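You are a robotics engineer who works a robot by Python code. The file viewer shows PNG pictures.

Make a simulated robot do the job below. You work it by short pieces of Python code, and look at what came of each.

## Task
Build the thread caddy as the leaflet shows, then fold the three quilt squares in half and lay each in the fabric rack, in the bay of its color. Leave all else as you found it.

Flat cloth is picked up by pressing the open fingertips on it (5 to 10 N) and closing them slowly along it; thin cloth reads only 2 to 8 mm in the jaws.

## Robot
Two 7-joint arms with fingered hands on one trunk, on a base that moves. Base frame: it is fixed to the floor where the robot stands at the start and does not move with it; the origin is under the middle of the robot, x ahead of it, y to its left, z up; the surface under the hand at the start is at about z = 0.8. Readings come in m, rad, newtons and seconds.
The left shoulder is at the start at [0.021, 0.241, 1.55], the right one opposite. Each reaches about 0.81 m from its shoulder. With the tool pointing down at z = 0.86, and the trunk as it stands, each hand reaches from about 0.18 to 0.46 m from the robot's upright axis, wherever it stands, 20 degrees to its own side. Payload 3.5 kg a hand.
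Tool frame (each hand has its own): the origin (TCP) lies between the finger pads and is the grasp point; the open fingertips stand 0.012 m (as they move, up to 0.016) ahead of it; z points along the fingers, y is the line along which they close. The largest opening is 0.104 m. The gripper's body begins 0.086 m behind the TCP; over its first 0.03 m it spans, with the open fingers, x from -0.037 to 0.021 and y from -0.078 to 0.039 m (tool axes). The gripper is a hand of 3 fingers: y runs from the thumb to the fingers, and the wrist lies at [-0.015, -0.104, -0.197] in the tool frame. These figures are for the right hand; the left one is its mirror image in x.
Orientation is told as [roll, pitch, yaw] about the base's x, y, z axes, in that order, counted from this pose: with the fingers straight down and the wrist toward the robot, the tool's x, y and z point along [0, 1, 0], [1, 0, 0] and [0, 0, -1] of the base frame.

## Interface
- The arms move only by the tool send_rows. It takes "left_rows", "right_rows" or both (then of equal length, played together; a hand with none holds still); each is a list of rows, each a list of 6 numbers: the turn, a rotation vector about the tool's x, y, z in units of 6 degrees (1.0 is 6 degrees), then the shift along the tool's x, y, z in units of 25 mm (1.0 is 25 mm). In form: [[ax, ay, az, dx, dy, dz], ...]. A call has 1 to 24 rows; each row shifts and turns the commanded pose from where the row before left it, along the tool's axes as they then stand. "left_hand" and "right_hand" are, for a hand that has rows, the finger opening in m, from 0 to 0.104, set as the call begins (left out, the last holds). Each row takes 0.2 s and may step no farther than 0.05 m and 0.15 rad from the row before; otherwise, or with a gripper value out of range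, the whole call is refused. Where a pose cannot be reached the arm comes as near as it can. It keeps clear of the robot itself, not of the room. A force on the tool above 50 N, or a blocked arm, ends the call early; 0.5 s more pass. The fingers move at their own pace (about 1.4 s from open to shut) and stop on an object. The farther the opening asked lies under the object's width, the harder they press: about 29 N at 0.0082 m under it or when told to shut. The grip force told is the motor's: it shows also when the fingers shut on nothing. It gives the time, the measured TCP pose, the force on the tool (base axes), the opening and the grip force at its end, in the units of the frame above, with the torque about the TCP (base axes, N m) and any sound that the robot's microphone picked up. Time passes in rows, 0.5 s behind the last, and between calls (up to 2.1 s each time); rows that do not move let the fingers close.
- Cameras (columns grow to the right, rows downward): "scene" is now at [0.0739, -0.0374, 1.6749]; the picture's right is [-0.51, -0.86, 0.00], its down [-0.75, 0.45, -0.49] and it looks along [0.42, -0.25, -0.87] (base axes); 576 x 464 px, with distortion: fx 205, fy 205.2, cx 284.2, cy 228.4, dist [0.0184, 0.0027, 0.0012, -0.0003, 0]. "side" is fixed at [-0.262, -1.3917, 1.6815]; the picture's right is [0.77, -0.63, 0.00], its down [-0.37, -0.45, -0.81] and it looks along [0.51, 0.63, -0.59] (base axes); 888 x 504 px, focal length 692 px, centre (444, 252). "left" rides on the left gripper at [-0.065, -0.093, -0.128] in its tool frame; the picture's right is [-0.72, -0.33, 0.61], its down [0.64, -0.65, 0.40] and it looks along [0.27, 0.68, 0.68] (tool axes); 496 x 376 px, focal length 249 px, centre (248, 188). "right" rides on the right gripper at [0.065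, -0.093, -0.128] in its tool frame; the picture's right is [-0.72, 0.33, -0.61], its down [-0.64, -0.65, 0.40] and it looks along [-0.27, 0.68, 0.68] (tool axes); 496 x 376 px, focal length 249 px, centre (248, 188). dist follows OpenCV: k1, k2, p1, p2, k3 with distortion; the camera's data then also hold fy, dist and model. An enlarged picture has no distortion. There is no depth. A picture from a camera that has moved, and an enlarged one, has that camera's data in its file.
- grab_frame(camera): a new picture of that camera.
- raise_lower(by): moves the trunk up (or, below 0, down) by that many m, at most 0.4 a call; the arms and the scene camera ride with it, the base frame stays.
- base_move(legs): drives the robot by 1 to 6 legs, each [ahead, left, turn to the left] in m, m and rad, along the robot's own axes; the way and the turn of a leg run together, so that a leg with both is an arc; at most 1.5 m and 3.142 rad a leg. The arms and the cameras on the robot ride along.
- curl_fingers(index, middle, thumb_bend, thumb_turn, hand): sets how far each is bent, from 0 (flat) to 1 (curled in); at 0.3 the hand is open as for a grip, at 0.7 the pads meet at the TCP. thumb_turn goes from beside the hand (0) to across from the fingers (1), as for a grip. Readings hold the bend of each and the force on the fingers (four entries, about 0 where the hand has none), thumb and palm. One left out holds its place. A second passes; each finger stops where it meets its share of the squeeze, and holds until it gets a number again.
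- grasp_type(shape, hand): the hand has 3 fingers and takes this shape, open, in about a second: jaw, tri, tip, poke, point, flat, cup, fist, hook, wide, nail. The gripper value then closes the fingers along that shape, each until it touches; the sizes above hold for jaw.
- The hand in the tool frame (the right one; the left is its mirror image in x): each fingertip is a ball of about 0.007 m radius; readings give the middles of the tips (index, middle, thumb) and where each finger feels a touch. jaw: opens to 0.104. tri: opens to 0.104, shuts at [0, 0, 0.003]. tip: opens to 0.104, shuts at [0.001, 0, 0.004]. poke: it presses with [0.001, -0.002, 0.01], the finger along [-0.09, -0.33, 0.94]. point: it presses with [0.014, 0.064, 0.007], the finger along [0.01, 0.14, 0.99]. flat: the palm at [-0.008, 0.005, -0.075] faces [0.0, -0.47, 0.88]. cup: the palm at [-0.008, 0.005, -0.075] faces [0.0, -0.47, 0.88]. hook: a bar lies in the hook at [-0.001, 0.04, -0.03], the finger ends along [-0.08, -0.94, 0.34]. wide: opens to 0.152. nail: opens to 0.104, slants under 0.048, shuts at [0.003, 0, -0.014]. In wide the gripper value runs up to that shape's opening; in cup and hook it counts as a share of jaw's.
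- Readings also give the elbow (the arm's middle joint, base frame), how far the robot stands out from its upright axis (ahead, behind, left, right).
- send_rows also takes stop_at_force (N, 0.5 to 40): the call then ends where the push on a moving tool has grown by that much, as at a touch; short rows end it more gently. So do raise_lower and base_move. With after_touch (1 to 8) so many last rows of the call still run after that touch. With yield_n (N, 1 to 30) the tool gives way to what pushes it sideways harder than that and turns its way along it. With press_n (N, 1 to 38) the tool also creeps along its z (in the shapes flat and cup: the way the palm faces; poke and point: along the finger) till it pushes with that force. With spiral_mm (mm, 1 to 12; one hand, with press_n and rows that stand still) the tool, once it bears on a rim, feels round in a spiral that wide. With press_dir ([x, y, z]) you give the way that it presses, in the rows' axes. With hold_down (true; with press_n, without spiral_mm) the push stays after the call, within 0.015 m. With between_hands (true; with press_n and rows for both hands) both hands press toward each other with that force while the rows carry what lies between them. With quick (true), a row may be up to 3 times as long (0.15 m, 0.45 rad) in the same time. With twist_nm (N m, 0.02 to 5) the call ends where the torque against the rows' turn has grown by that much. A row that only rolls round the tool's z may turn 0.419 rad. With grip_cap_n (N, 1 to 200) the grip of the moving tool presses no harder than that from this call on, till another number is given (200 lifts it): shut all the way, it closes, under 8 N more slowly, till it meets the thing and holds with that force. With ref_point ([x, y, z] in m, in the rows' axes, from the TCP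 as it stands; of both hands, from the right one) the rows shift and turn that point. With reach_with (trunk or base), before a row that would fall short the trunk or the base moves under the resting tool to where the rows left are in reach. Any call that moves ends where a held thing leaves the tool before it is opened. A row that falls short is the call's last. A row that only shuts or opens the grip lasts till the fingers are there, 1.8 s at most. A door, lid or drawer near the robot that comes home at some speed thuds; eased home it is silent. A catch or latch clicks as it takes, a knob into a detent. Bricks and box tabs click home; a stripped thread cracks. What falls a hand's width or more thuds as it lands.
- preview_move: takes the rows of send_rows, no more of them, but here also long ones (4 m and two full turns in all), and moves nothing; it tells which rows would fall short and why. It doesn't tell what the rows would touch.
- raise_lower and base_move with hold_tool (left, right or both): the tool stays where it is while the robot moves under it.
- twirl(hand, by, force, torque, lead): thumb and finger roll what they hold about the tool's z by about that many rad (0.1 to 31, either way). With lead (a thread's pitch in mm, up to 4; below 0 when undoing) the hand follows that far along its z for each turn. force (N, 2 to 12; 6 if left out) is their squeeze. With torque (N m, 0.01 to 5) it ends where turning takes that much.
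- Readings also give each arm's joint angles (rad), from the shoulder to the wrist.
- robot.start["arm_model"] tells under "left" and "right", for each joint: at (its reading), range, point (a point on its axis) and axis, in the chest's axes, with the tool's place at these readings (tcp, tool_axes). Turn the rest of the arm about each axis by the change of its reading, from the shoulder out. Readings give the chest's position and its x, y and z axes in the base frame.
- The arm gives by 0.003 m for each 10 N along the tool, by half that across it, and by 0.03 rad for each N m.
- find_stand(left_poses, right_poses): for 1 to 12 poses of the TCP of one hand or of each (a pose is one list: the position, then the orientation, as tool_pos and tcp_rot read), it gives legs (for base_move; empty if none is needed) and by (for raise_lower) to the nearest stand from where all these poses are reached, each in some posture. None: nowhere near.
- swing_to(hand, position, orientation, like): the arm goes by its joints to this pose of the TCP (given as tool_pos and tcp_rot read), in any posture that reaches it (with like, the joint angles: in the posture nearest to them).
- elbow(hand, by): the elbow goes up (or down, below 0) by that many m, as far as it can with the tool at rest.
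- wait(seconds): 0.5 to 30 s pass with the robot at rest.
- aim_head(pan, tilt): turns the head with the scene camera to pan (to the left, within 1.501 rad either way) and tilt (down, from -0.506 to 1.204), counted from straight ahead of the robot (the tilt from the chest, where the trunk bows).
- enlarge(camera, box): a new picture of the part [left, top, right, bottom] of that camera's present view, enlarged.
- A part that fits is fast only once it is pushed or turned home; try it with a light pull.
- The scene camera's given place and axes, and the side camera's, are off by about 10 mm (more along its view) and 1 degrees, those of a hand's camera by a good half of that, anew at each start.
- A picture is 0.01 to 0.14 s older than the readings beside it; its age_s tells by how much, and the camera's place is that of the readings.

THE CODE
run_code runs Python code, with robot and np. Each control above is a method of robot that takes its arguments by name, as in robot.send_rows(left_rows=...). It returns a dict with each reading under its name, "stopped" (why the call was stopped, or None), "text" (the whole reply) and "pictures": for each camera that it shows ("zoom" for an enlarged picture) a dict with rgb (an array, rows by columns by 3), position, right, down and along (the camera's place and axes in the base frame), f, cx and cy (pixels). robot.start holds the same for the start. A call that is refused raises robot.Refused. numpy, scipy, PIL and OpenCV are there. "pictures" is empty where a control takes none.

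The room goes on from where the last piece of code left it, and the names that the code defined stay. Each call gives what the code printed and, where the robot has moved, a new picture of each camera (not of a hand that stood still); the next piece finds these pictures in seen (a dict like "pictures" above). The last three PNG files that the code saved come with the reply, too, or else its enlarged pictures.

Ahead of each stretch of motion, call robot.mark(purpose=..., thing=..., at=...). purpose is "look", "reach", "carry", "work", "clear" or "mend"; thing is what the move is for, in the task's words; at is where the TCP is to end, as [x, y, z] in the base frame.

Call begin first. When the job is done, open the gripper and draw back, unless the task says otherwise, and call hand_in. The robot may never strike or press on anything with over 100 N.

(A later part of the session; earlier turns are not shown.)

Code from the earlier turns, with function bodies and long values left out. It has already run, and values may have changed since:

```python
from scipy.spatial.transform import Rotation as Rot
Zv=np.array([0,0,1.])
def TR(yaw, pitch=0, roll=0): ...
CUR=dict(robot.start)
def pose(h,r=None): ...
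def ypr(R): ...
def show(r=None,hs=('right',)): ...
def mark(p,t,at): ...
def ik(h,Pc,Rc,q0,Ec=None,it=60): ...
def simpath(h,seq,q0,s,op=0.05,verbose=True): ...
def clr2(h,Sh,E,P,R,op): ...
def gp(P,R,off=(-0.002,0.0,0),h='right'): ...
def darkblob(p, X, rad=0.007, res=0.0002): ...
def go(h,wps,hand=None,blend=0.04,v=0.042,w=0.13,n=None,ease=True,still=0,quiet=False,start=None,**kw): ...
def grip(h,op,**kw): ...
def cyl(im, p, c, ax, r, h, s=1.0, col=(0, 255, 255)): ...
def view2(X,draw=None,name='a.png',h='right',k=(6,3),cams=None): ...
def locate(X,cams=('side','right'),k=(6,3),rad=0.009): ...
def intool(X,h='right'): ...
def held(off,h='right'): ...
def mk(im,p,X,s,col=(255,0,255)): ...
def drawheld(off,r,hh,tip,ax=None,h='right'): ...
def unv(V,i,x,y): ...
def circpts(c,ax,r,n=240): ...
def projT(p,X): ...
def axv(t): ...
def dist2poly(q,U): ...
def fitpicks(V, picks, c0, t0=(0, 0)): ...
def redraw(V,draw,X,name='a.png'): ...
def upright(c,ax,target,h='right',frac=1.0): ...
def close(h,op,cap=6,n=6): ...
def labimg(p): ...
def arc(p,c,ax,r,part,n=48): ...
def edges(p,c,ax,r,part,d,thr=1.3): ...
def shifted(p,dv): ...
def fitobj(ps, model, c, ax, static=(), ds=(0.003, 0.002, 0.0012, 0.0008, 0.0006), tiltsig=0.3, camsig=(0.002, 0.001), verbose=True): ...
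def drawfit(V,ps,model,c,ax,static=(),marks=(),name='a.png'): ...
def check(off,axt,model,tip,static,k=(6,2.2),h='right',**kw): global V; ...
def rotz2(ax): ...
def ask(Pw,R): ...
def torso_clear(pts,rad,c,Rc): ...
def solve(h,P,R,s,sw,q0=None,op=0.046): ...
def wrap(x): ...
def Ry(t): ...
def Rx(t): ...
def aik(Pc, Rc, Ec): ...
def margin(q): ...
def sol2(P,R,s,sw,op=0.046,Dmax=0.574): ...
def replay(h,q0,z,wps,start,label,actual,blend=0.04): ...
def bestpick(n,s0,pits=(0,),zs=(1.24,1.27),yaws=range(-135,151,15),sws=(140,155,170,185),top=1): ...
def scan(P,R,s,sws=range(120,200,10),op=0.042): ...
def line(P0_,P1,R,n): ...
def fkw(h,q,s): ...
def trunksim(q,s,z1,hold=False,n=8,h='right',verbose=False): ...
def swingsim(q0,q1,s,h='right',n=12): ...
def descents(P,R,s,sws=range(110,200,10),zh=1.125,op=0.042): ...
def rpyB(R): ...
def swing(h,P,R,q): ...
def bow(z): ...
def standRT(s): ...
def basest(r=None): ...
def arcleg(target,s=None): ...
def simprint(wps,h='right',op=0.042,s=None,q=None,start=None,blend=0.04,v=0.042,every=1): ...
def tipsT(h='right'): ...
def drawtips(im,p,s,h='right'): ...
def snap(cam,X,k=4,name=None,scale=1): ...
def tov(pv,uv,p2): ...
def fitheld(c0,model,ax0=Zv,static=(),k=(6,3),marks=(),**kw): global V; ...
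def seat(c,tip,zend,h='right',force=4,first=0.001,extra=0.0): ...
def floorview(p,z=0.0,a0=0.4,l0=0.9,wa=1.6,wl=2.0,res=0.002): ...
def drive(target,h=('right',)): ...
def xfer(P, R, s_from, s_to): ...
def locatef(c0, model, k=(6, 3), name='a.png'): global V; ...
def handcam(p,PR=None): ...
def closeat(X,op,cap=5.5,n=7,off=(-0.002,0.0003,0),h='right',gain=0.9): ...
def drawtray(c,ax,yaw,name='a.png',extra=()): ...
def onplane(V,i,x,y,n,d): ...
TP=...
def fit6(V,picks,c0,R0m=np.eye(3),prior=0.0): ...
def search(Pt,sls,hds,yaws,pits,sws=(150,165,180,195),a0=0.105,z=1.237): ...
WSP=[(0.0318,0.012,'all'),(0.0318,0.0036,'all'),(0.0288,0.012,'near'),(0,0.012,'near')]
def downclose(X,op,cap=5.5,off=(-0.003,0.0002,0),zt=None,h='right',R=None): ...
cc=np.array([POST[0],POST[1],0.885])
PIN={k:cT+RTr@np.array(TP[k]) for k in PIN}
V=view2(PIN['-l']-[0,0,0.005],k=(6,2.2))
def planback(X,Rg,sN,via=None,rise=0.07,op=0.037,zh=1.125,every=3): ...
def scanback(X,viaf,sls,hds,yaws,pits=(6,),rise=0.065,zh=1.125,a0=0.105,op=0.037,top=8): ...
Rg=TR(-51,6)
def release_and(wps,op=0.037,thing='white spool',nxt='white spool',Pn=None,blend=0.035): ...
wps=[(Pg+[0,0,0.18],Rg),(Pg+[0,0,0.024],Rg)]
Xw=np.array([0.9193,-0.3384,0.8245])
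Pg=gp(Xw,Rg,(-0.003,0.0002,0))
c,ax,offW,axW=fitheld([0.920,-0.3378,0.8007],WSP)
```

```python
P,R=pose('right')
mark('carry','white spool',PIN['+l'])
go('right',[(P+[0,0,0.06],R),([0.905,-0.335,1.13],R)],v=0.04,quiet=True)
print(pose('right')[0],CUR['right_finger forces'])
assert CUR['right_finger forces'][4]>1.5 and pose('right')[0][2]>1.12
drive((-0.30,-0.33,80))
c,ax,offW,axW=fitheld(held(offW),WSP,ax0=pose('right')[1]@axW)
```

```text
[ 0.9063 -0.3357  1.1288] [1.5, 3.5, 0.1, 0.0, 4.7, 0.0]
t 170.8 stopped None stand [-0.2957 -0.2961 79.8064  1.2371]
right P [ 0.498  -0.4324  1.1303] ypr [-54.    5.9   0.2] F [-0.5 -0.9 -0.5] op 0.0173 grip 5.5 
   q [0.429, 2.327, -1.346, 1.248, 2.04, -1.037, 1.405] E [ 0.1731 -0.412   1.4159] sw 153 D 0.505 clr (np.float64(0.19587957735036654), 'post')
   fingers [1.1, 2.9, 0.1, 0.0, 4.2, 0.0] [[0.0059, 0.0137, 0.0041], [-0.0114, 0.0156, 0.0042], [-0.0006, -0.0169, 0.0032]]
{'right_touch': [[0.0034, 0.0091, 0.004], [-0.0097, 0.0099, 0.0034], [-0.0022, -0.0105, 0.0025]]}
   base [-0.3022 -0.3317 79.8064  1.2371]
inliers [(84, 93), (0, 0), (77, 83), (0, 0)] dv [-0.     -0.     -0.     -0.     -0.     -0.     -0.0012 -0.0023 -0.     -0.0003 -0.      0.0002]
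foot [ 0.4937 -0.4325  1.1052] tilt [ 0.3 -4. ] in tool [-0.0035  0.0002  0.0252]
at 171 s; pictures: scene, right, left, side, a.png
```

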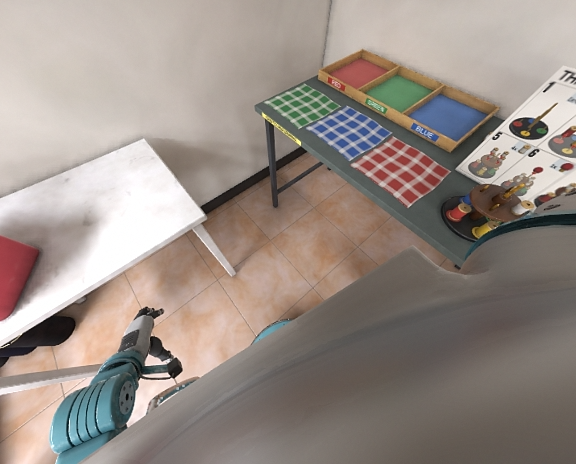

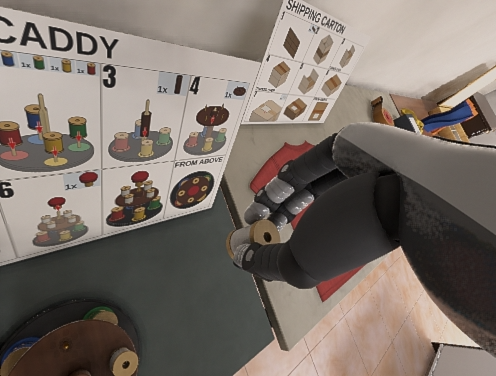

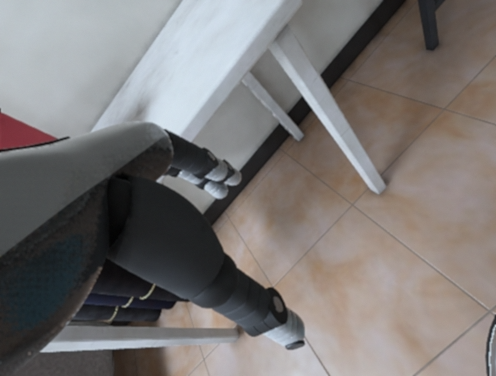

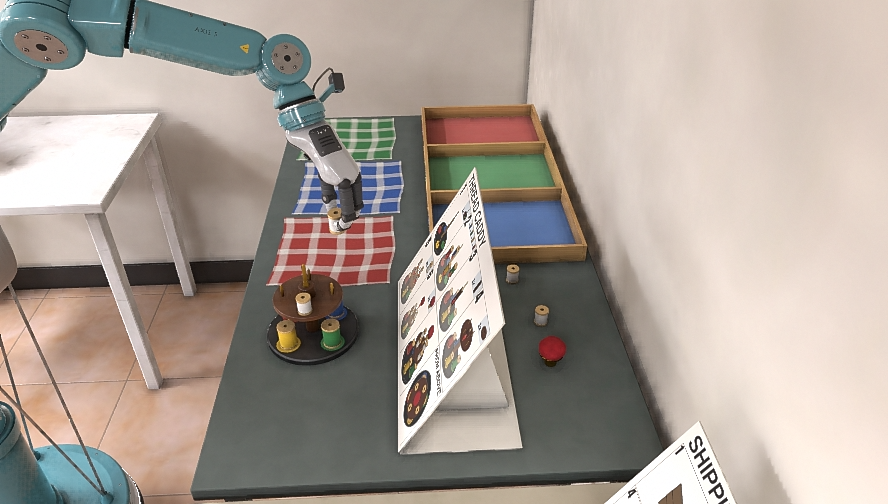

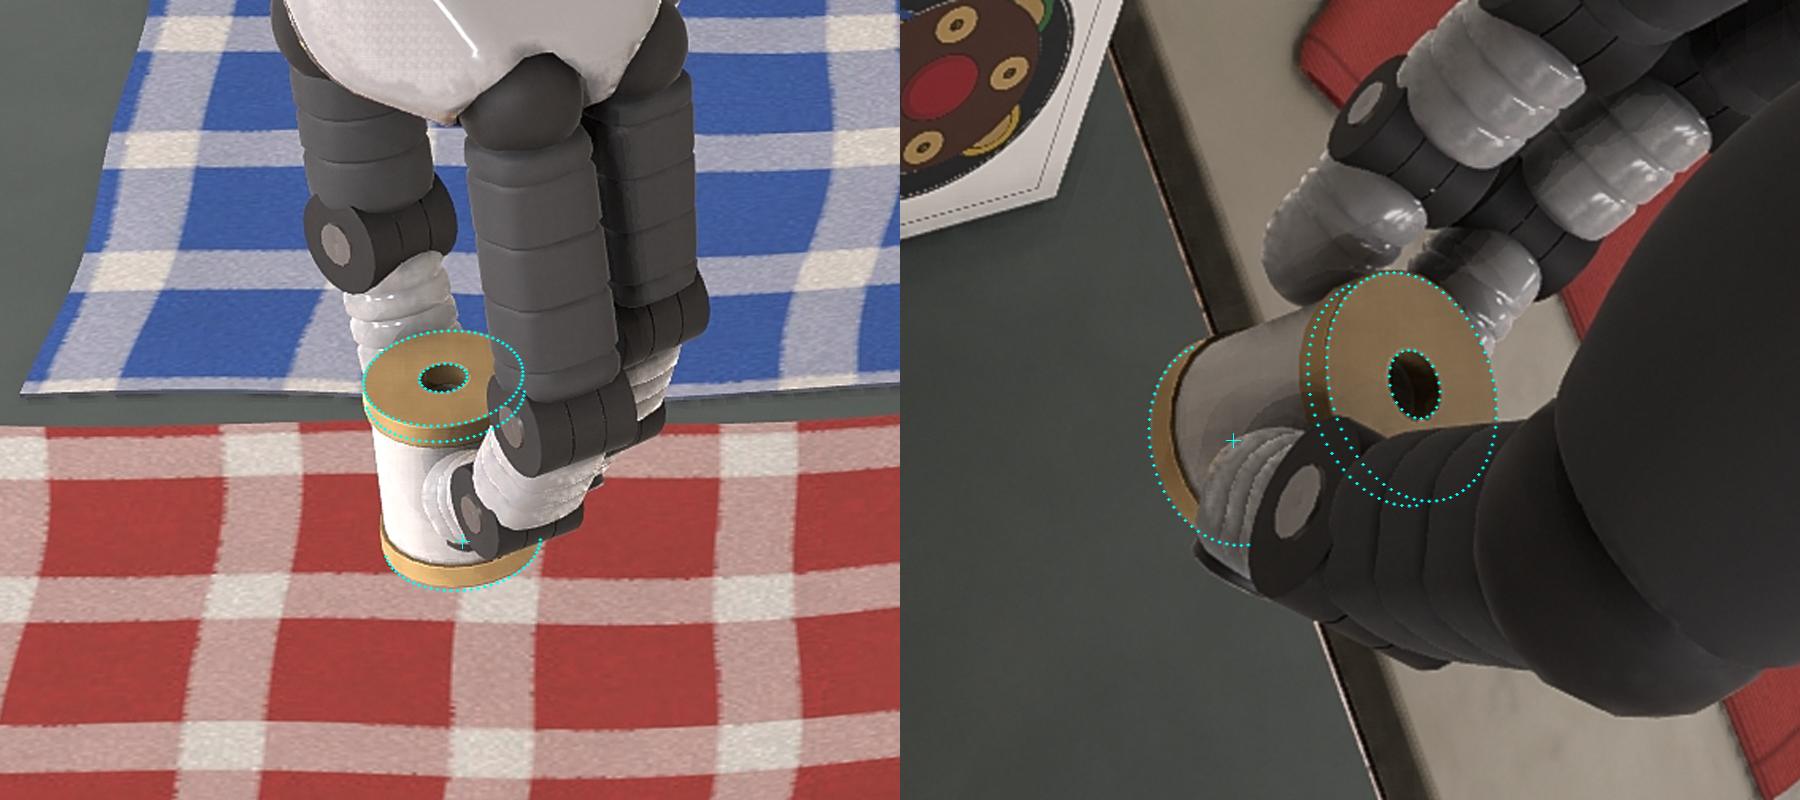

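```python
Vh=V
V=view2(np.array([0.8395,-0.3165,0.815]),k=(6,6),cams=('side','side'))
for hh in(0.030,0.031,0.0318):
    M=[(hh,0.012,'all'),(hh,0.0036,'all'),(hh-0.004,0.012,'near'),(0,0.012,'near')]
    c,ax,ps=fitobj([V[0][0]],M,np.array([0.8395,-0.3165,0.8007]),Zv,camsig=(1e-5,1e-5),verbose=False);print(hh,c,np.degrees(ax[:2]).round(1))
    c,ax,ps=fitobj([v[0] for v in Vh],M,held(offW),pose('right')[1]@axW,verbose=False);print('   held',intool(c),np.degrees(ax[:2]).round(1),np.degrees((pose('right')[1].T@ax)[:2]).round(1))
```

```text
0.03 [ 0.8325 -0.3446  0.8265] [ 0.1 -0.2]
   held [-0.0036 -0.0001  0.0231] [ 0.6 -4.8] [-2.2 -1.7]
0.031 [ 0.8355 -0.3323  0.8152] [-0.3 -1.2]
   held [-0.0043  0.0016  0.0232] [ 0.1 -3.8] [-1.9 -2.8]
0.0318 [ 0.8381 -0.3214  0.8052] [-0.5 -2.1]
   held [-0.0035 -0.0001  0.0252] [ 0.7 -4.6] [-2.  -1.7]
at 171 s; pictures: a.png
```

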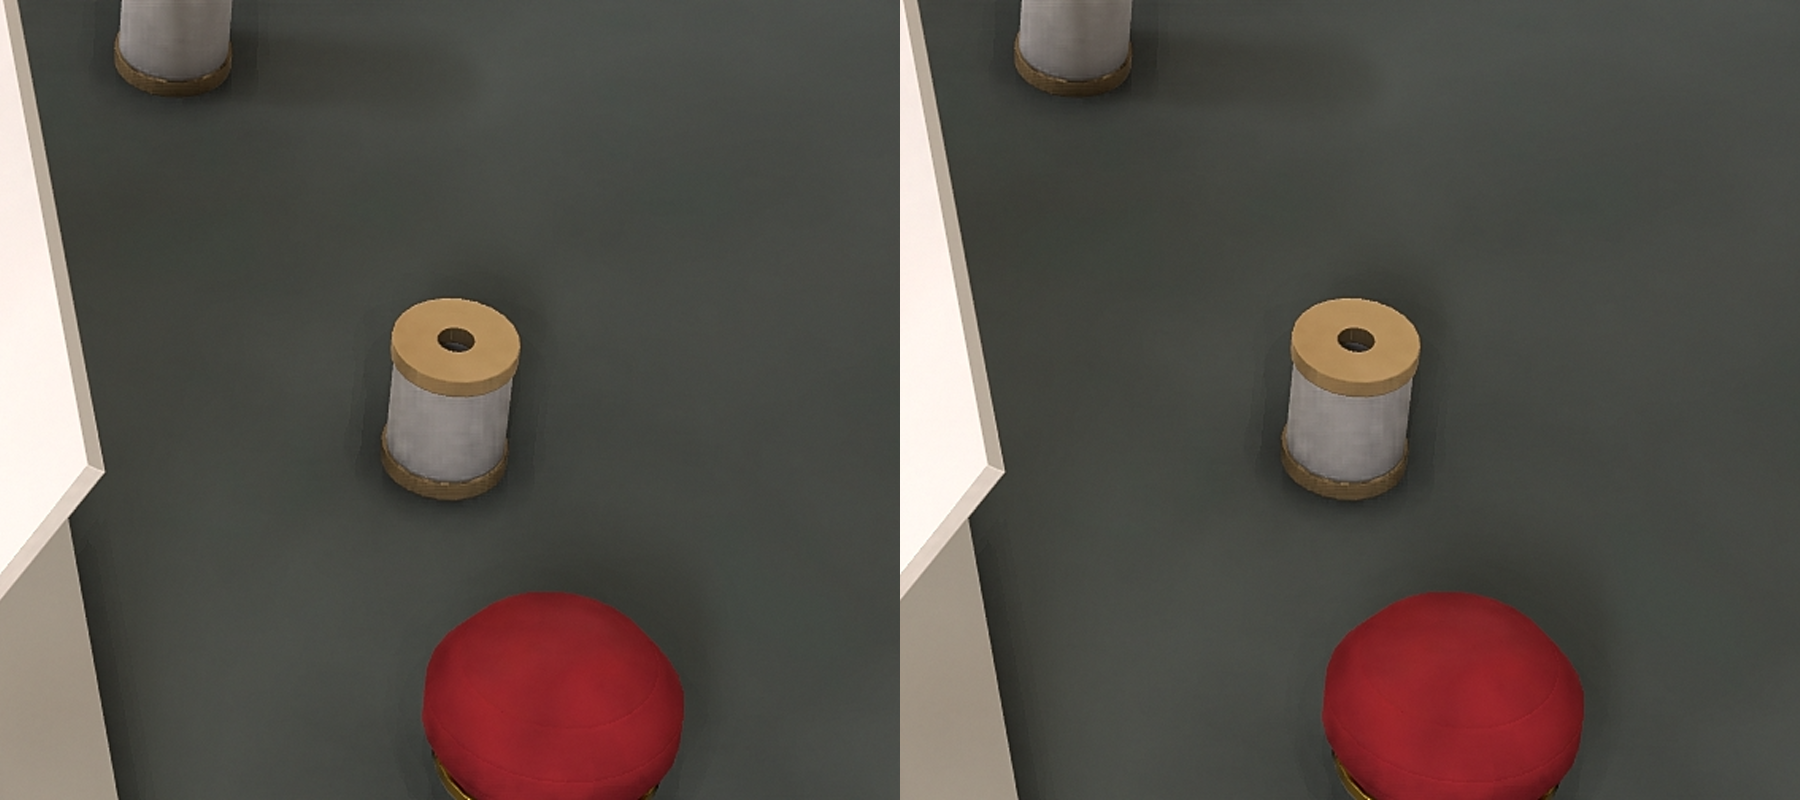

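```python
WSP=[(0.0318,0.012,'all'),(0.0318,0.0036,'all'),(0.0278,0.012,'near'),(0,0.012,'near')]
def placepose(tip,yaw,off,axt,gap=0.007,frac=0.8):
    R=TR(yaw);a=R@axt;w=np.cross(a,Zv);dR=Rot.from_rotvec(w/max(np.linalg.norm(w),1e-9)*np.arccos(np.clip(a[2],-1,1))*frac).as_matrix();R=dR@R
    return np.array(tip)+[0,0,gap]-R@off,R
offW=np.array([-0.0035,-0.0001,0.0250]);axW=np.array([-0.03,-0.03,-0.999])
Pp,Rp=placepose(PIN['+l'],-16,offW,axW);print(Pp,ypr(Rp))
wps=[([0.445,-0.305,1.04],TR(-38,1)),(Pp+[0,0,0.035],Rp),(Pp,Rp)]
seq,rows,q=simprint(wps+[(Pp-[0,0,0.033],Rp)],op=0.02,v=0.036,blend=0.025)
```

```text
[ 0.4149 -0.2739  0.9496] [-16.0183   1.4494  -1.4499]
[ 0.492 -0.419  1.121] [-52.   5.   0.] [ 0.4   2.34 -1.33  1.32  2.01 -0.99  1.46] e0.000 sw152 0.179 post torso 0.29
[ 0.482 -0.394  1.103] [-49.   4.   0.] [ 0.35  2.36 -1.3   1.44  1.96 -0.92  1.55] e0.000 sw154 0.151 post torso 0.29
[ 0.471 -0.367  1.084] [-46.   3.   0.] [ 0.29  2.37 -1.25  1.56  1.89 -0.84  1.66] e0.000 sw157 0.122 post torso 0.29
[ 0.459 -0.34   1.065] [-42.   2.   0.] [ 0.21  2.37 -1.2   1.65  1.81 -0.78  1.78] e0.000 sw159 0.097 post torso 0.29
[ 0.448 -0.312  1.045] [-39.   1.   0.] [ 0.12  2.36 -1.13  1.73  1.72 -0.73  1.91] e0.000 sw161 0.077 post torso 0.29
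[ 0.437 -0.297  1.025] [-32.   1.  -0.] [ 0.07  2.36 -1.12  1.8   1.59 -0.65  1.99] e0.000 sw163 0.059 post torso 0.29
[ 0.427 -0.286  1.007] [-25.   1.  -1.] [ 0.04  2.34 -1.12  1.86  1.43 -0.56  2.06] e0.000 sw164 0.041 post torso 0.29
[ 0.417 -0.276  0.987] [-17.   1.  -1.] [ 0.03  2.31 -1.12  1.91  1.23 -0.52  2.16] e0.000 sw165 0.029 post torso 0.29
[ 0.415 -0.274  0.952] [-16.   1.  -1.] [ 0.02  2.21 -1.11  1.89  1.06 -0.55  2.28] e0.000 sw163 0.023 post torso 0.30
[ 0.415 -0.274  0.927] [-16.   1.  -1.] [ 0.02  2.13 -1.11  1.86  0.98 -0.59  2.33] e0.000 sw161 0.019 post torso 0.31
[ 0.415 -0.274  0.917] [-16.   1.  -1.] [ 0.02  2.1  -1.1   1.85  0.96 -0.6   2.35] e0.000 sw160 0.012 tray torso 0.31
at 171 s; pictures: none, as the robot has not moved
```

```python
go('right',wps,v=0.036,blend=0.025)
c,ax=check(offW,axW,WSP,PIN['+l'],[],k=(6,2.0))
```

```text
t 173.7 stopped None stand [-0.2957 -0.2959 79.8064  1.2368]
right P [ 0.4158 -0.2733  0.9493] ypr [-16.1   1.7  -1.4] F [-0.3 -0.7 -0.2] op 0.0172 grip 5.2 
   q [0.084, 2.19, -1.131, 1.887, 1.063, -0.579, 2.243] E [ 0.2043 -0.3502  1.3892] sw 160 D 0.388 clr (np.float64(0.023318812379488706), 'post')
   fingers [1.5, 2.8, 0.0, 0.0, 4.1, 0.0] [[0.0059, 0.0137, 0.0041], [-0.0114, 0.0156, 0.0042], [0.0004, -0.0171, 0.0024]]
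{'right_touch': [[0.0037, 0.0084, 0.0043], [-0.0093, 0.0115, 0.004], [-0.0012, -0.0113, 0.0032]], "right joints allow a turn about the tool's z of": [2.094, -2.793]}
   miss mm [ 0.9  0.6 -0.3]
inliers [(80, 99), (0, 0), (62, 71), (0, 0)] dv [-0.0001  0.     -0.      0.      0.      0.     -0.0002 -0.0016  0.0006  0.0003 -0.0003 -0.0006]
foot - tip mm [1.8 1.3 6.9] tilt deg [-0.4 -1.8]  (by readings [0.8 0.7 6.7] )
at 174 s; pictures: scene, right, side, a.png
```

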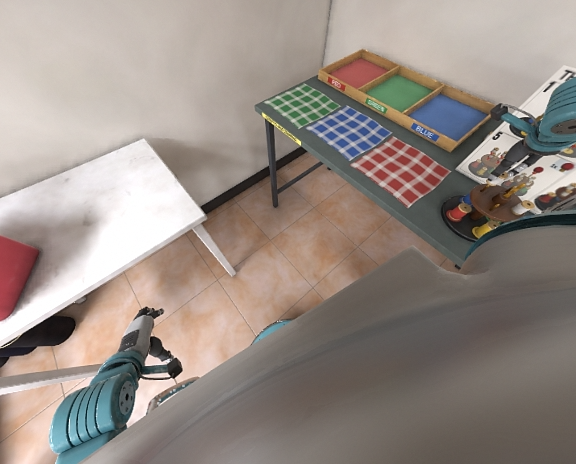

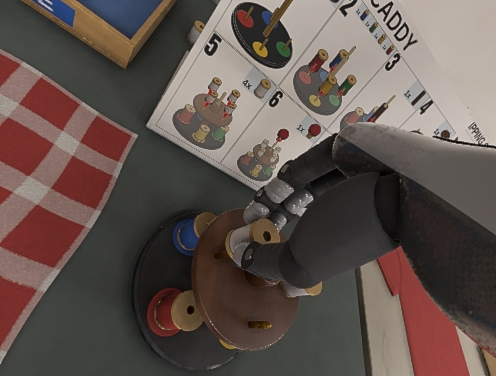

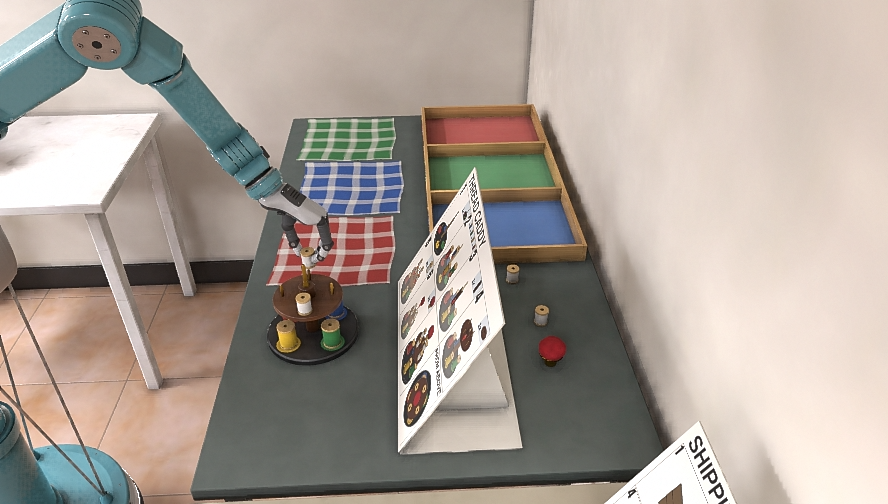

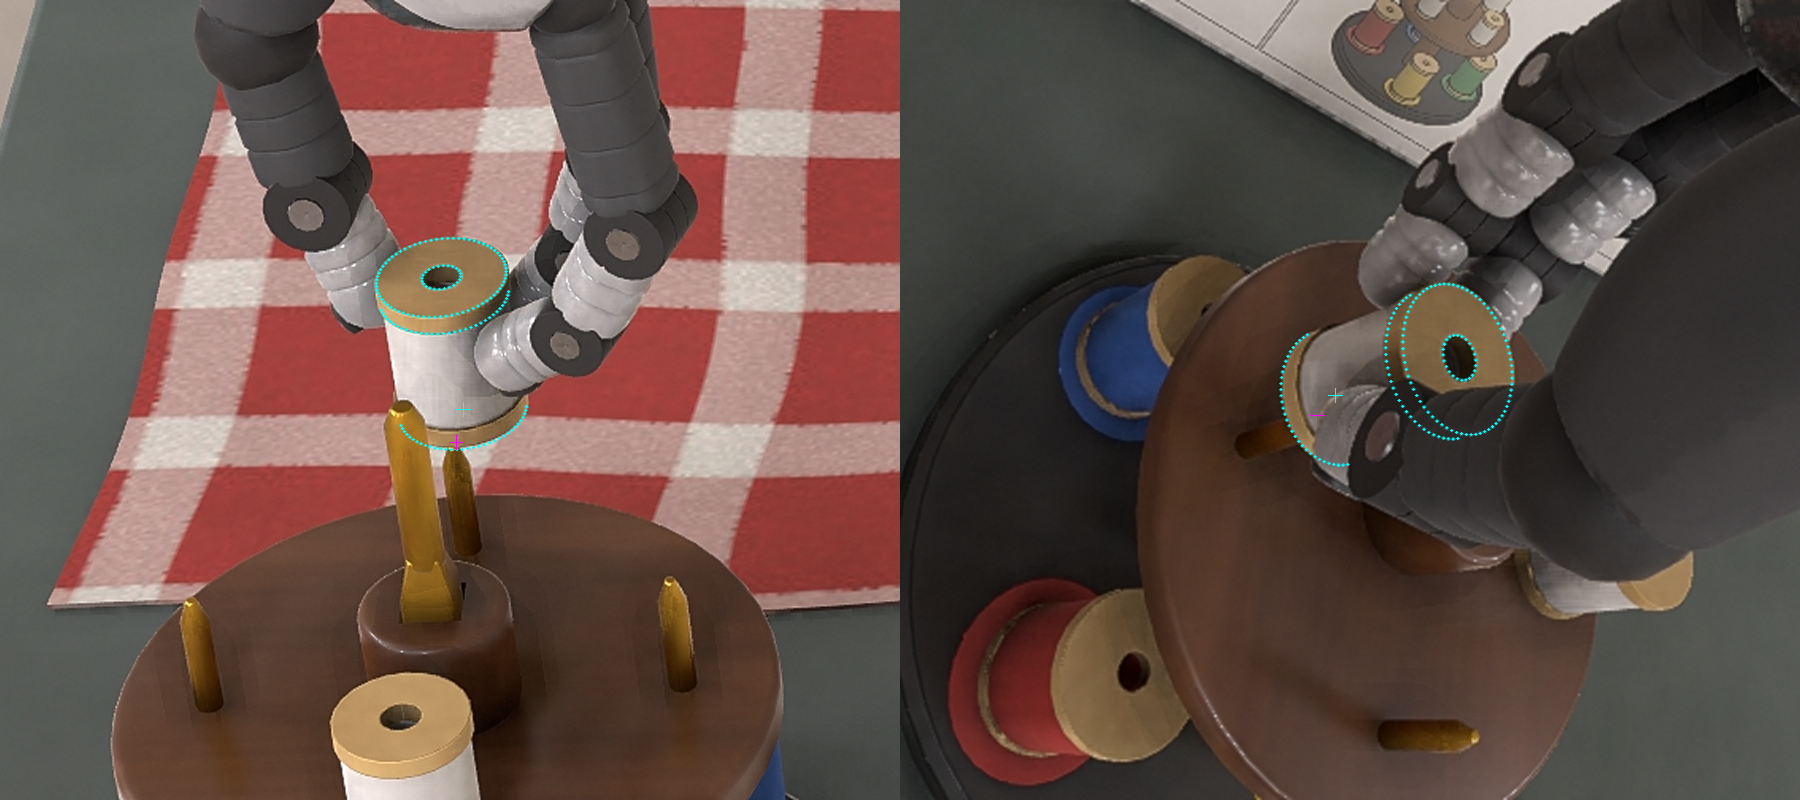

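```python
ps=[(0,'-a',(190,601)),(0,'+a',(670,580)),(0,'b-a',(208,703)),(0,'b+a',(682,682)),(0,'b+l',(468,547))]
ph=[(1,'-a',(1476,737)),(1,'b-a',(1388,735)),(1,'b+l',(1247,443))]
cT,RTr=fit6(V,ps+ph,cc);tip=cT+RTr@np.array(TP['+l']);print(tip,PIN['+l'],c)
```

```text
res [-0.3 -0.3 -0.3 -0.2  0.1  0.3  0.1  0.4 -0.1 -0.1  0.3 -0.2 -0.3 -0.3 -0.   0.1 -0.   0.  -0. ]
  foot [ 0.4128 -0.3224  0.8847] tilt [-0.1 -0.5] yaw 0.5 in tool [-0.0465  0.0126  0.0654] hub@grip [-0.0471  0.012   0.0454]
[ 0.4123 -0.2787  0.9186] [ 0.4131 -0.2777  0.9177] [ 0.4149 -0.2764  0.9246]
at 174 s; pictures: none, as the robot has not moved
```

```python
seat(c,np.array([0.4126,-0.2782,0.918]),0.8915,force=3)
V=view2(PIN['+l']-[0,0,0.005],k=(6,2.0))
print(held(offW))
```

```text
t 175.7 stopped None stand [-0.2958 -0.296  79.8064  1.2368]
right P [ 0.4134 -0.2749  0.9166] ypr [-16.1   1.7  -1.4] F [-0.4 -0.3  0.6] op 0.0178 grip 5.7 
   q [0.098, 2.084, -1.145, 1.855, 0.951, -0.623, 2.32] E [ 0.219  -0.3554  1.3595] sw 158 D 0.394 clr (np.float64(0.011997164000530202), 'tray')
   fingers [1.3, 3.3, 0.0, 0.0, 4.4, 0.0] [[0.0059, 0.0137, 0.0041], [-0.0114, 0.0156, 0.0042], [0.0004, -0.0171, 0.0024]]
{'right_touch': [[0.004, 0.0092, 0.0032], [-0.0091, 0.0101, 0.0042], [-0.0009, -0.011, 0.0031]], "right joints allow a turn about the tool's z of": [2.269, -2.793]}
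   short by mm 0.4
[ 0.4115 -0.2786  0.8917]
at 176 s; pictures: scene, right, side, a.png
```

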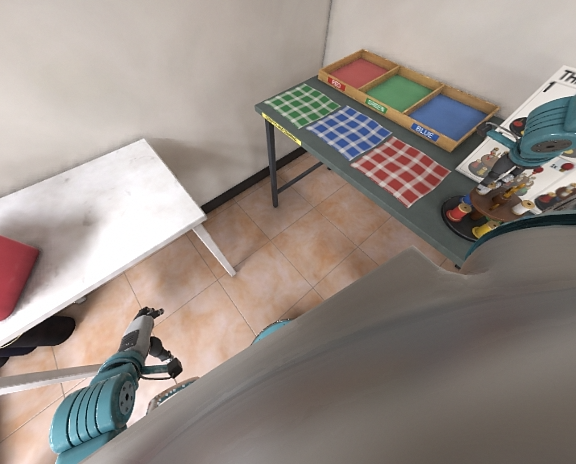

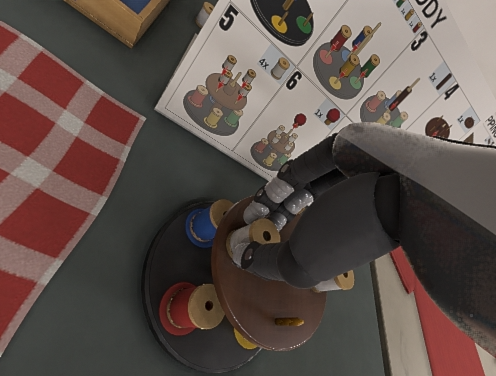

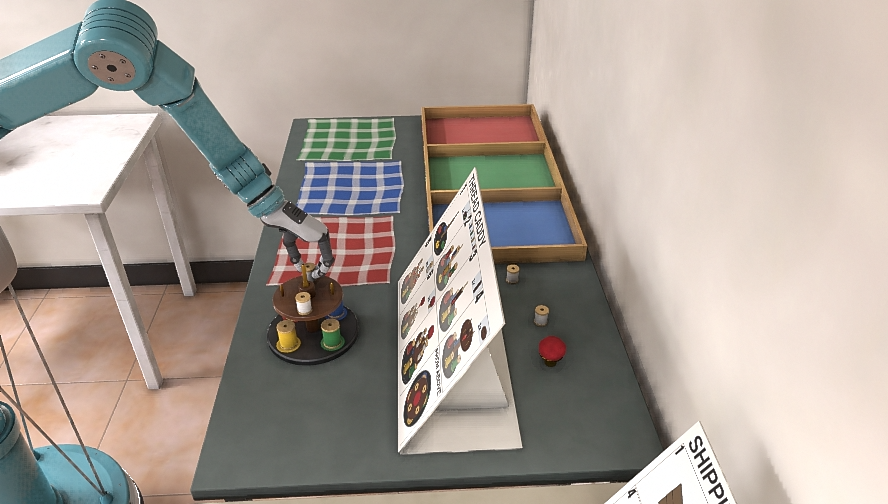

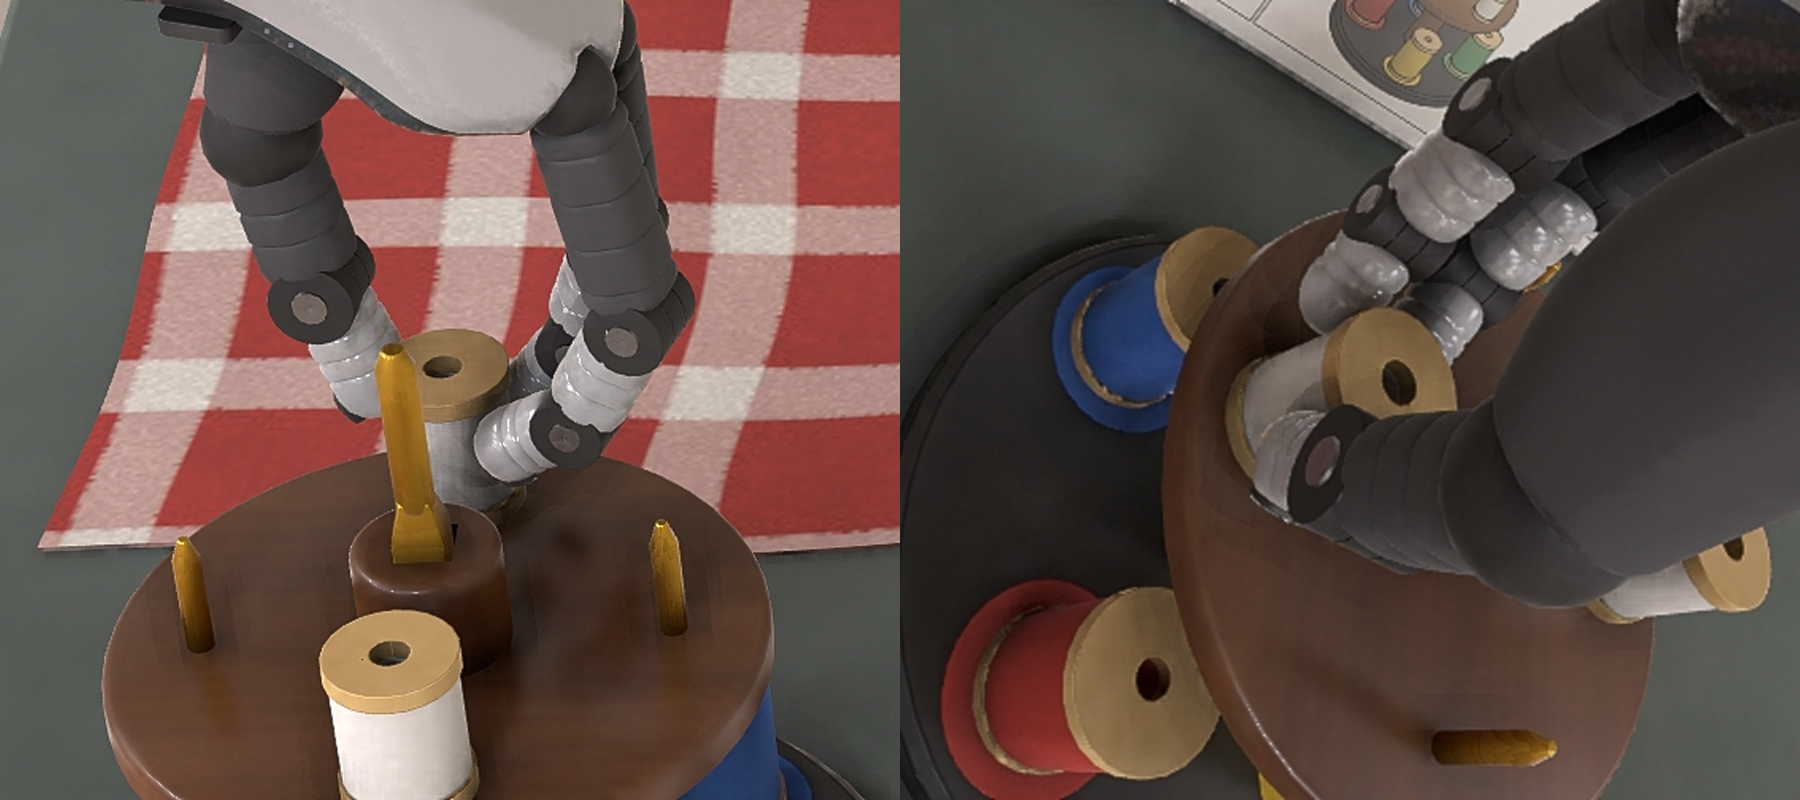

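```python
Xw=np.array([0.8395,-0.3165,0.8245])
via=[([0.425,-0.29,1.03],TR(-48,0))]
scanback(Xw,lambda Pf,Rf:via,(-0.32,-0.28,-0.24,-0.20),(72,79,86),(-95,-105,-112),top=12)
```

```text
(0.026, 'leaf', -0.28, 86, -112, 6, 168, 0.55, 0.19, [0.2, 1.6, -1.47, 0.88, 2.33, -1.1, 2.42])
(0.026, 'leaf', -0.24, 86, -112, 6, 178, 0.551, 0.18, [0.35, 1.61, -1.79, 0.87, 2.49, -1.03, 2.3])
(0.026, 'leaf', -0.2, 79, -112, 6, 165, 0.549, 0.2, [0.16, 1.6, -1.39, 0.89, 2.23, -1.08, 2.38])
(0.025, 'leaf', -0.28, 86, -105, 6, 168, 0.54, 0.18, [0.2, 1.64, -1.47, 0.97, 2.26, -1.03, 2.39])
(0.025, 'leaf', -0.24, 86, -105, 6, 177, 0.541, 0.17, [0.36, 1.65, -1.77, 0.96, 2.39, -0.95, 2.28])
(0.025, 'leaf', -0.2, 79, -105, 6, 166, 0.539, 0.18, [0.17, 1.64, -1.4, 0.98, 2.17, -1.0, 2.35])
(0.024, 'leaf', -0.24, 79, -105, 6, 156, 0.538, 0.19, [0.02, 1.62, -1.11, 0.99, 2.04, -1.09, 2.46])
(0.024, 'leaf', -0.24, 79, -112, 6, 154, 0.547, 0.21, [0.02, 1.58, -1.07, 0.9, 2.07, -1.17, 2.49])
(0.024, 'leaf', -0.2, 86, -105, 6, -174, 0.545, 0.15, [0.55, 1.63, -2.12, 0.92, 2.56, -0.88, 2.14])
(0.023, 'leaf', -0.32, 86, -105, 6, 158, 0.543, 0.2, [0.05, 1.61, -1.17, 0.95, 2.12, -1.13, 2.49])
(0.023, 'leaf', -0.32, 86, -112, 6, 156, 0.552, 0.21, [0.05, 1.57, -1.14, 0.86, 2.17, -1.21, 2.53])
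(0.023, 'leaf', -0.24, 86, -95, 6, 176, 0.528, 0.14, [0.36, 1.69, -1.76, 1.08, 2.26, -0.83, 2.25])
at 176 s; pictures: none, as the robot has not moved
```

```python
Rg=TR(-103,6);sN=(0.105,-0.25,85,1.237)
wps,Pg=planback(Xw,Rg,sN,via=via,rise=0.07,every=3)
release_and(wps,Pn=Pg)
P,R=pose('right');assert P[2]>1.115 and abs(ypr(R)[0]+108)<5
drive((0.107,-0.25,85))
seq,rows,q2=simprint([(Pg+[0,0,0.18],Rg),(Pg,Rg)],op=0.037,every=2)
out=locatef([Xw[0],Xw[1],0.8007],WSP,k=(6,5))
```

```text
[ 0.413 -0.275  0.937] [-16.   2.  -1.] [ 0.09  2.15 -1.13  1.88  1.02 -0.61  2.27] e0.000 sw159 0.022 post torso 0.31
[ 0.418 -0.281  1.005] [-30.   1.  -1.] [ 0.04  2.34 -1.07  1.88  1.45 -0.66  2.13] e0.000 sw162 0.039 post torso 0.29
[ 0.424 -0.299  1.035] [-51.   0.   0.] [ 0.03  2.35 -1.02  1.76  1.76 -0.88  2.15] e0.000 sw161 0.064 post torso 0.29
[ 0.421 -0.361  1.069] [-72.   2.   1.] [ 0.14  2.39 -1.17  1.66  2.   -1.03  2.13] e0.000 sw162 0.098 post torso 0.29
[ 0.418 -0.423  1.102] [-94.   5.   1.] [ 0.23  2.4  -1.32  1.47  2.21 -1.22  2.12] e0.000 sw162 0.149 post torso 0.29
[ 0.416 -0.464  1.125] [-108.    6.    0.] [ 0.28  2.37 -1.42  1.3   2.32 -1.37  2.13] e0.000 sw163 0.190 post torso 0.29
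16 rows; descent:
[ 0.834 -0.317  1.105] [-103.    6.    0.] [ 0.28  2.34 -1.44  1.31  2.32 -1.33  2.15] e0.000 sw164 0.064 wall torso 0.29
[ 0.842 -0.317  0.987] [-103.    6.    0.] [ 0.28  2.09 -1.51  1.28  2.27 -1.13  2.27] e0.000 sw166 0.056 wall torso 0.31
[ 0.842 -0.317  0.865] [-103.    6.    0.] [ 0.27  1.78 -1.57  1.11  2.26 -0.98  2.34] e0.000 sw170 0.052 leaf torso 0.33
[ 0.842 -0.317  0.825] [-103.    6.    0.] [ 0.26  1.66 -1.6   0.99  2.28 -0.96  2.33] e0.000 sw171 0.025 leaf torso 0.33
released 0.037 [0.1, 0.0, 0.0, 0.0, 0.0, 0.1]
t 180.7 stopped None stand [-0.2955 -0.296  79.8064  1.2369]
right P [ 0.4169 -0.4629  1.127 ] ypr [-107.9    6.     0.1] F [-0.9  0.4  0.6] op 0.0368 grip 0.1 
   q [0.297, 2.379, -1.421, 1.312, 2.302, -1.372, 2.138] E [ 0.1668 -0.3925  1.4305] sw 163 D 0.497 clr (np.float64(0.1912531192439721), 'post')
   fingers [0.0, 0.0, 0.0, 0.0, 0.0, 0.0] [[0.0066, 0.0251, 0.0035], [-0.0105, 0.0249, 0.0041], [0.0002, -0.0282, 0.0028]]
{"right joints allow a turn about the tool's z of": [0.873, -3.665]}
   miss mm [0.8 1.6 2. ]
t 183.6 stopped None stand [ 0.1077 -0.2144 84.7095  1.2373]
right P [ 0.8311 -0.3217  1.1266] ypr [-103.     5.8    0.1] F [-0.5 -0.6  0.2] op 0.0368 grip 0.1 
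   q [0.297, 2.379, -1.419, 1.314, 2.3, -1.372, 2.138] E [ 0.5731 -0.2736  1.4305] sw 162 D 0.496 clr (np.float64(0.06678131202406204), 'wall')
   fingers [0.0, 0.0, 0.0, 0.0, 0.1, 0.0] [[0.0066, 0.0251, 0.0035], [-0.0105, 0.0249, 0.0041], [0.0002, -0.0282, 0.0028]]
   base [ 0.1044 -0.2506 84.7095  1.2373]
[ 0.833 -0.321  1.106] [-103.    6.    0.] [ 0.3   2.34 -1.43  1.31  2.29 -1.34  2.16] e0.000 sw162 0.065 wall torso 0.29
[ 0.84  -0.318  1.029] [-103.    6.    0.] [ 0.29  2.18 -1.47  1.31  2.27 -1.21  2.25] e0.000 sw164 0.058 wall torso 0.30
[ 0.842 -0.317  0.947] [-103.    6.    0.] [ 0.29  2.   -1.52  1.25  2.24 -1.08  2.32] e0.000 sw166 0.055 wall torso 0.31
[ 0.842 -0.317  0.865] [-103.    6.    0.] [ 0.28  1.78 -1.57  1.11  2.24 -1.    2.35] e0.000 sw169 0.052 leaf torso 0.33
[ 0.842 -0.317  0.825] [-103.    6.    0.] [ 0.27  1.65 -1.59  0.99  2.26 -0.97  2.34] e0.000 sw170 0.024 leaf torso 0.33
side [ 0.8391 -0.3174  0.8325] in tool [0.0065 0.024  0.2932]
right [ 0.8407 -0.3163  0.8325] in tool [0.0078 0.0226 0.2933]
at 184 s; pictures: scene, right, left, side, a.png
```

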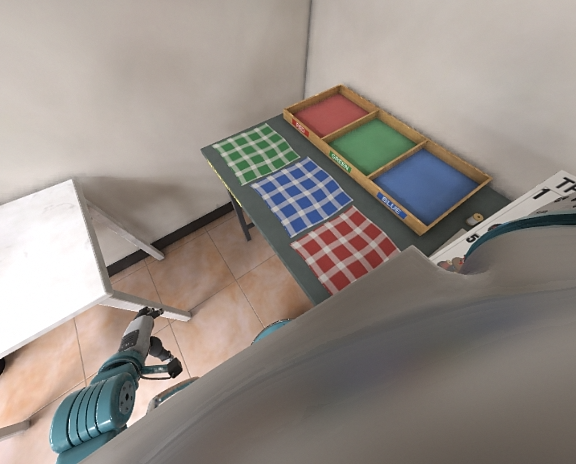

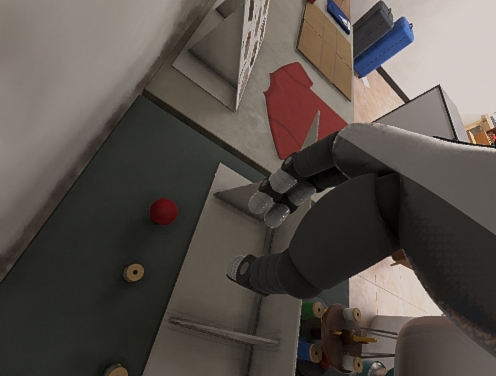

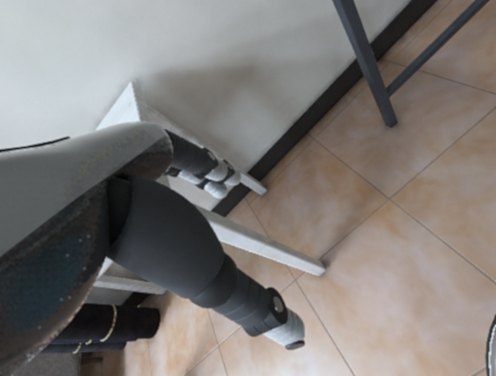

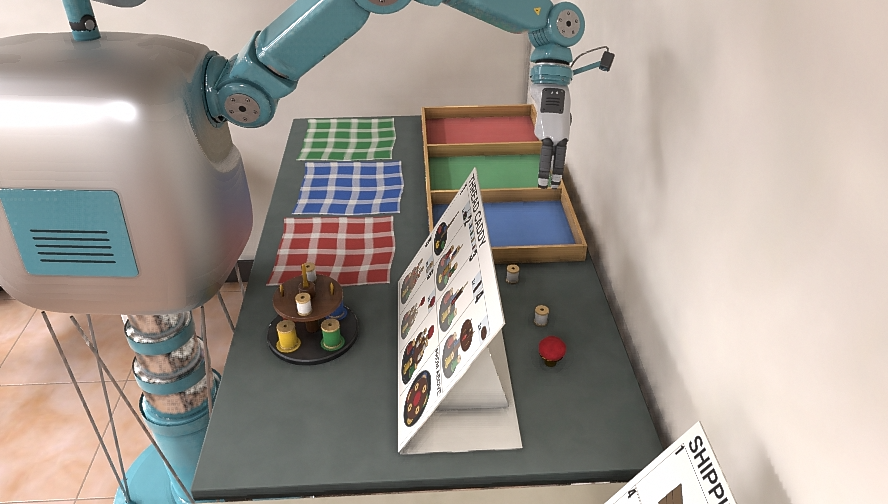

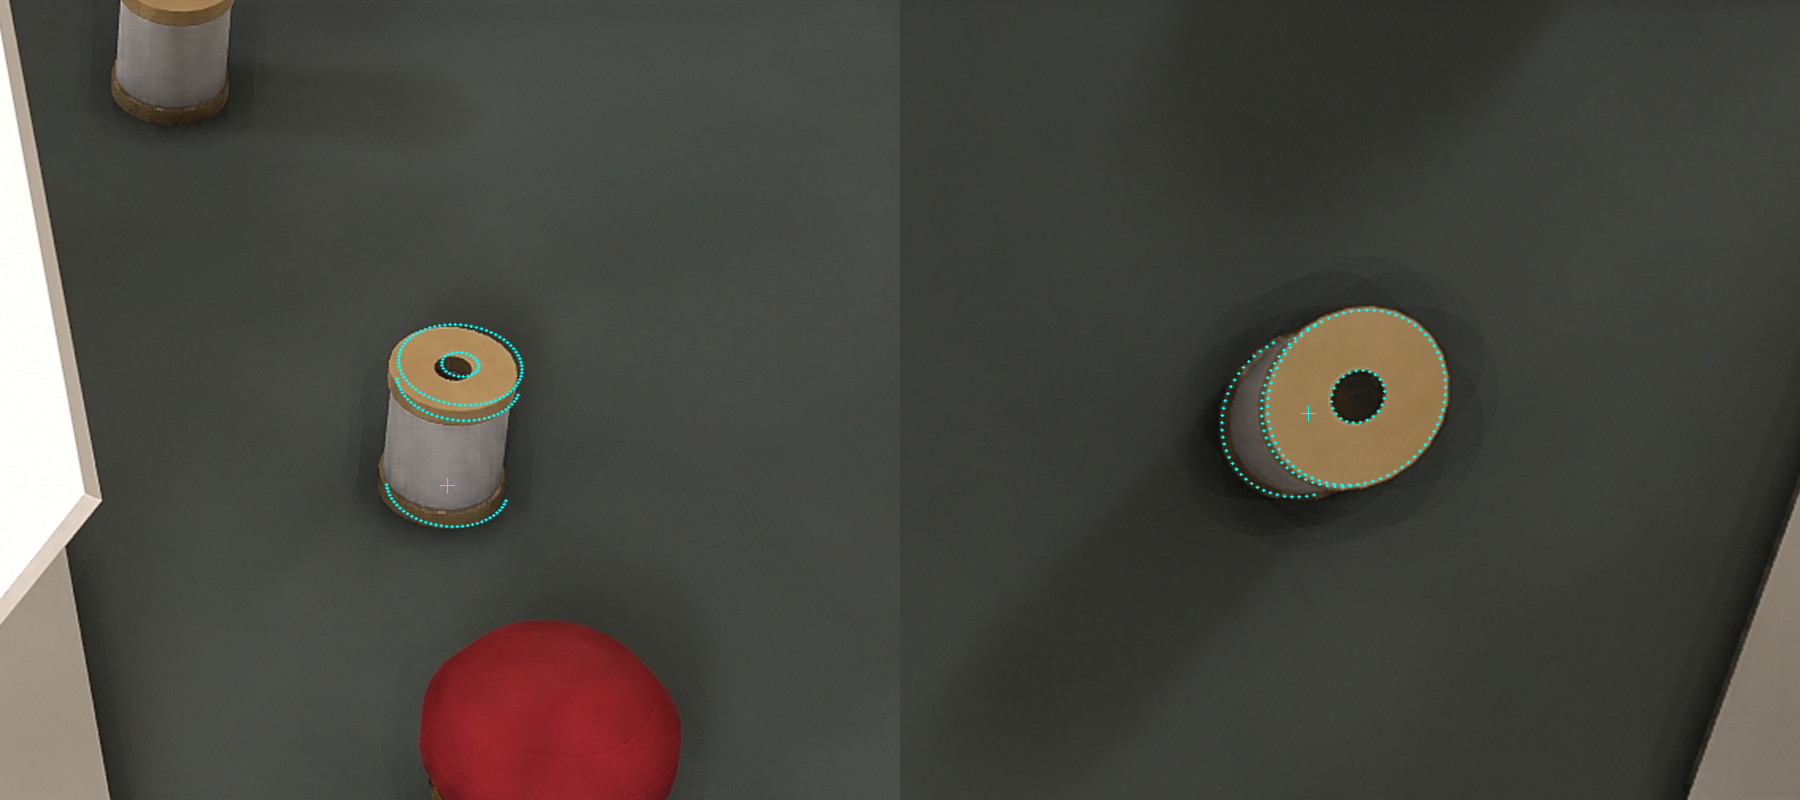

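```python
Xw=np.array([0.8400,-0.3168,0.8245]);Pg=gp(Xw,Rg,(-0.003,0.0002,0))
go('right',[(Pg+[0,0,0.18],Rg),(Pg,Rg)],v=0.038)
print(intool(Xw))
out=locatef([Xw[0],Xw[1],0.8007],WSP,k=(6,3))
```

```text
t 185.9 stopped None stand [ 0.1075 -0.2145 84.7095  1.2373]
right P [ 0.8415 -0.3169  0.822 ] ypr [-103.     5.8    0.1] F [ 0.2 -0.1  0.6] op 0.0368 grip 0.1 
   q [0.288, 1.649, -1.6, 0.991, 2.255, -0.969, 2.347] E [ 0.6525 -0.2429  1.2296] sw 171 D 0.538 clr (np.float64(0.022978675386328952), 'leaf')
   fingers [0.0, 0.0, 0.0, 0.0, 0.0, 0.0] [[0.0066, 0.0251, 0.0035], [-0.0105, 0.0249, 0.0041], [0.0002, -0.0282, 0.0028]]
{"right joints allow a turn about the tool's z of": [0.349, -0.873]}
   miss mm [-1.5  0.4 -2.5]
[-0.0015 -0.     -0.0025]
side [ 0.839  -0.3174  0.8325] in tool [-0.0023 -0.     -0.0106]
right [ 0.8406 -0.3163  0.8325] in tool [-0.001  -0.0015 -0.0104]
at 186 s; pictures: scene, right, side, a.png
```

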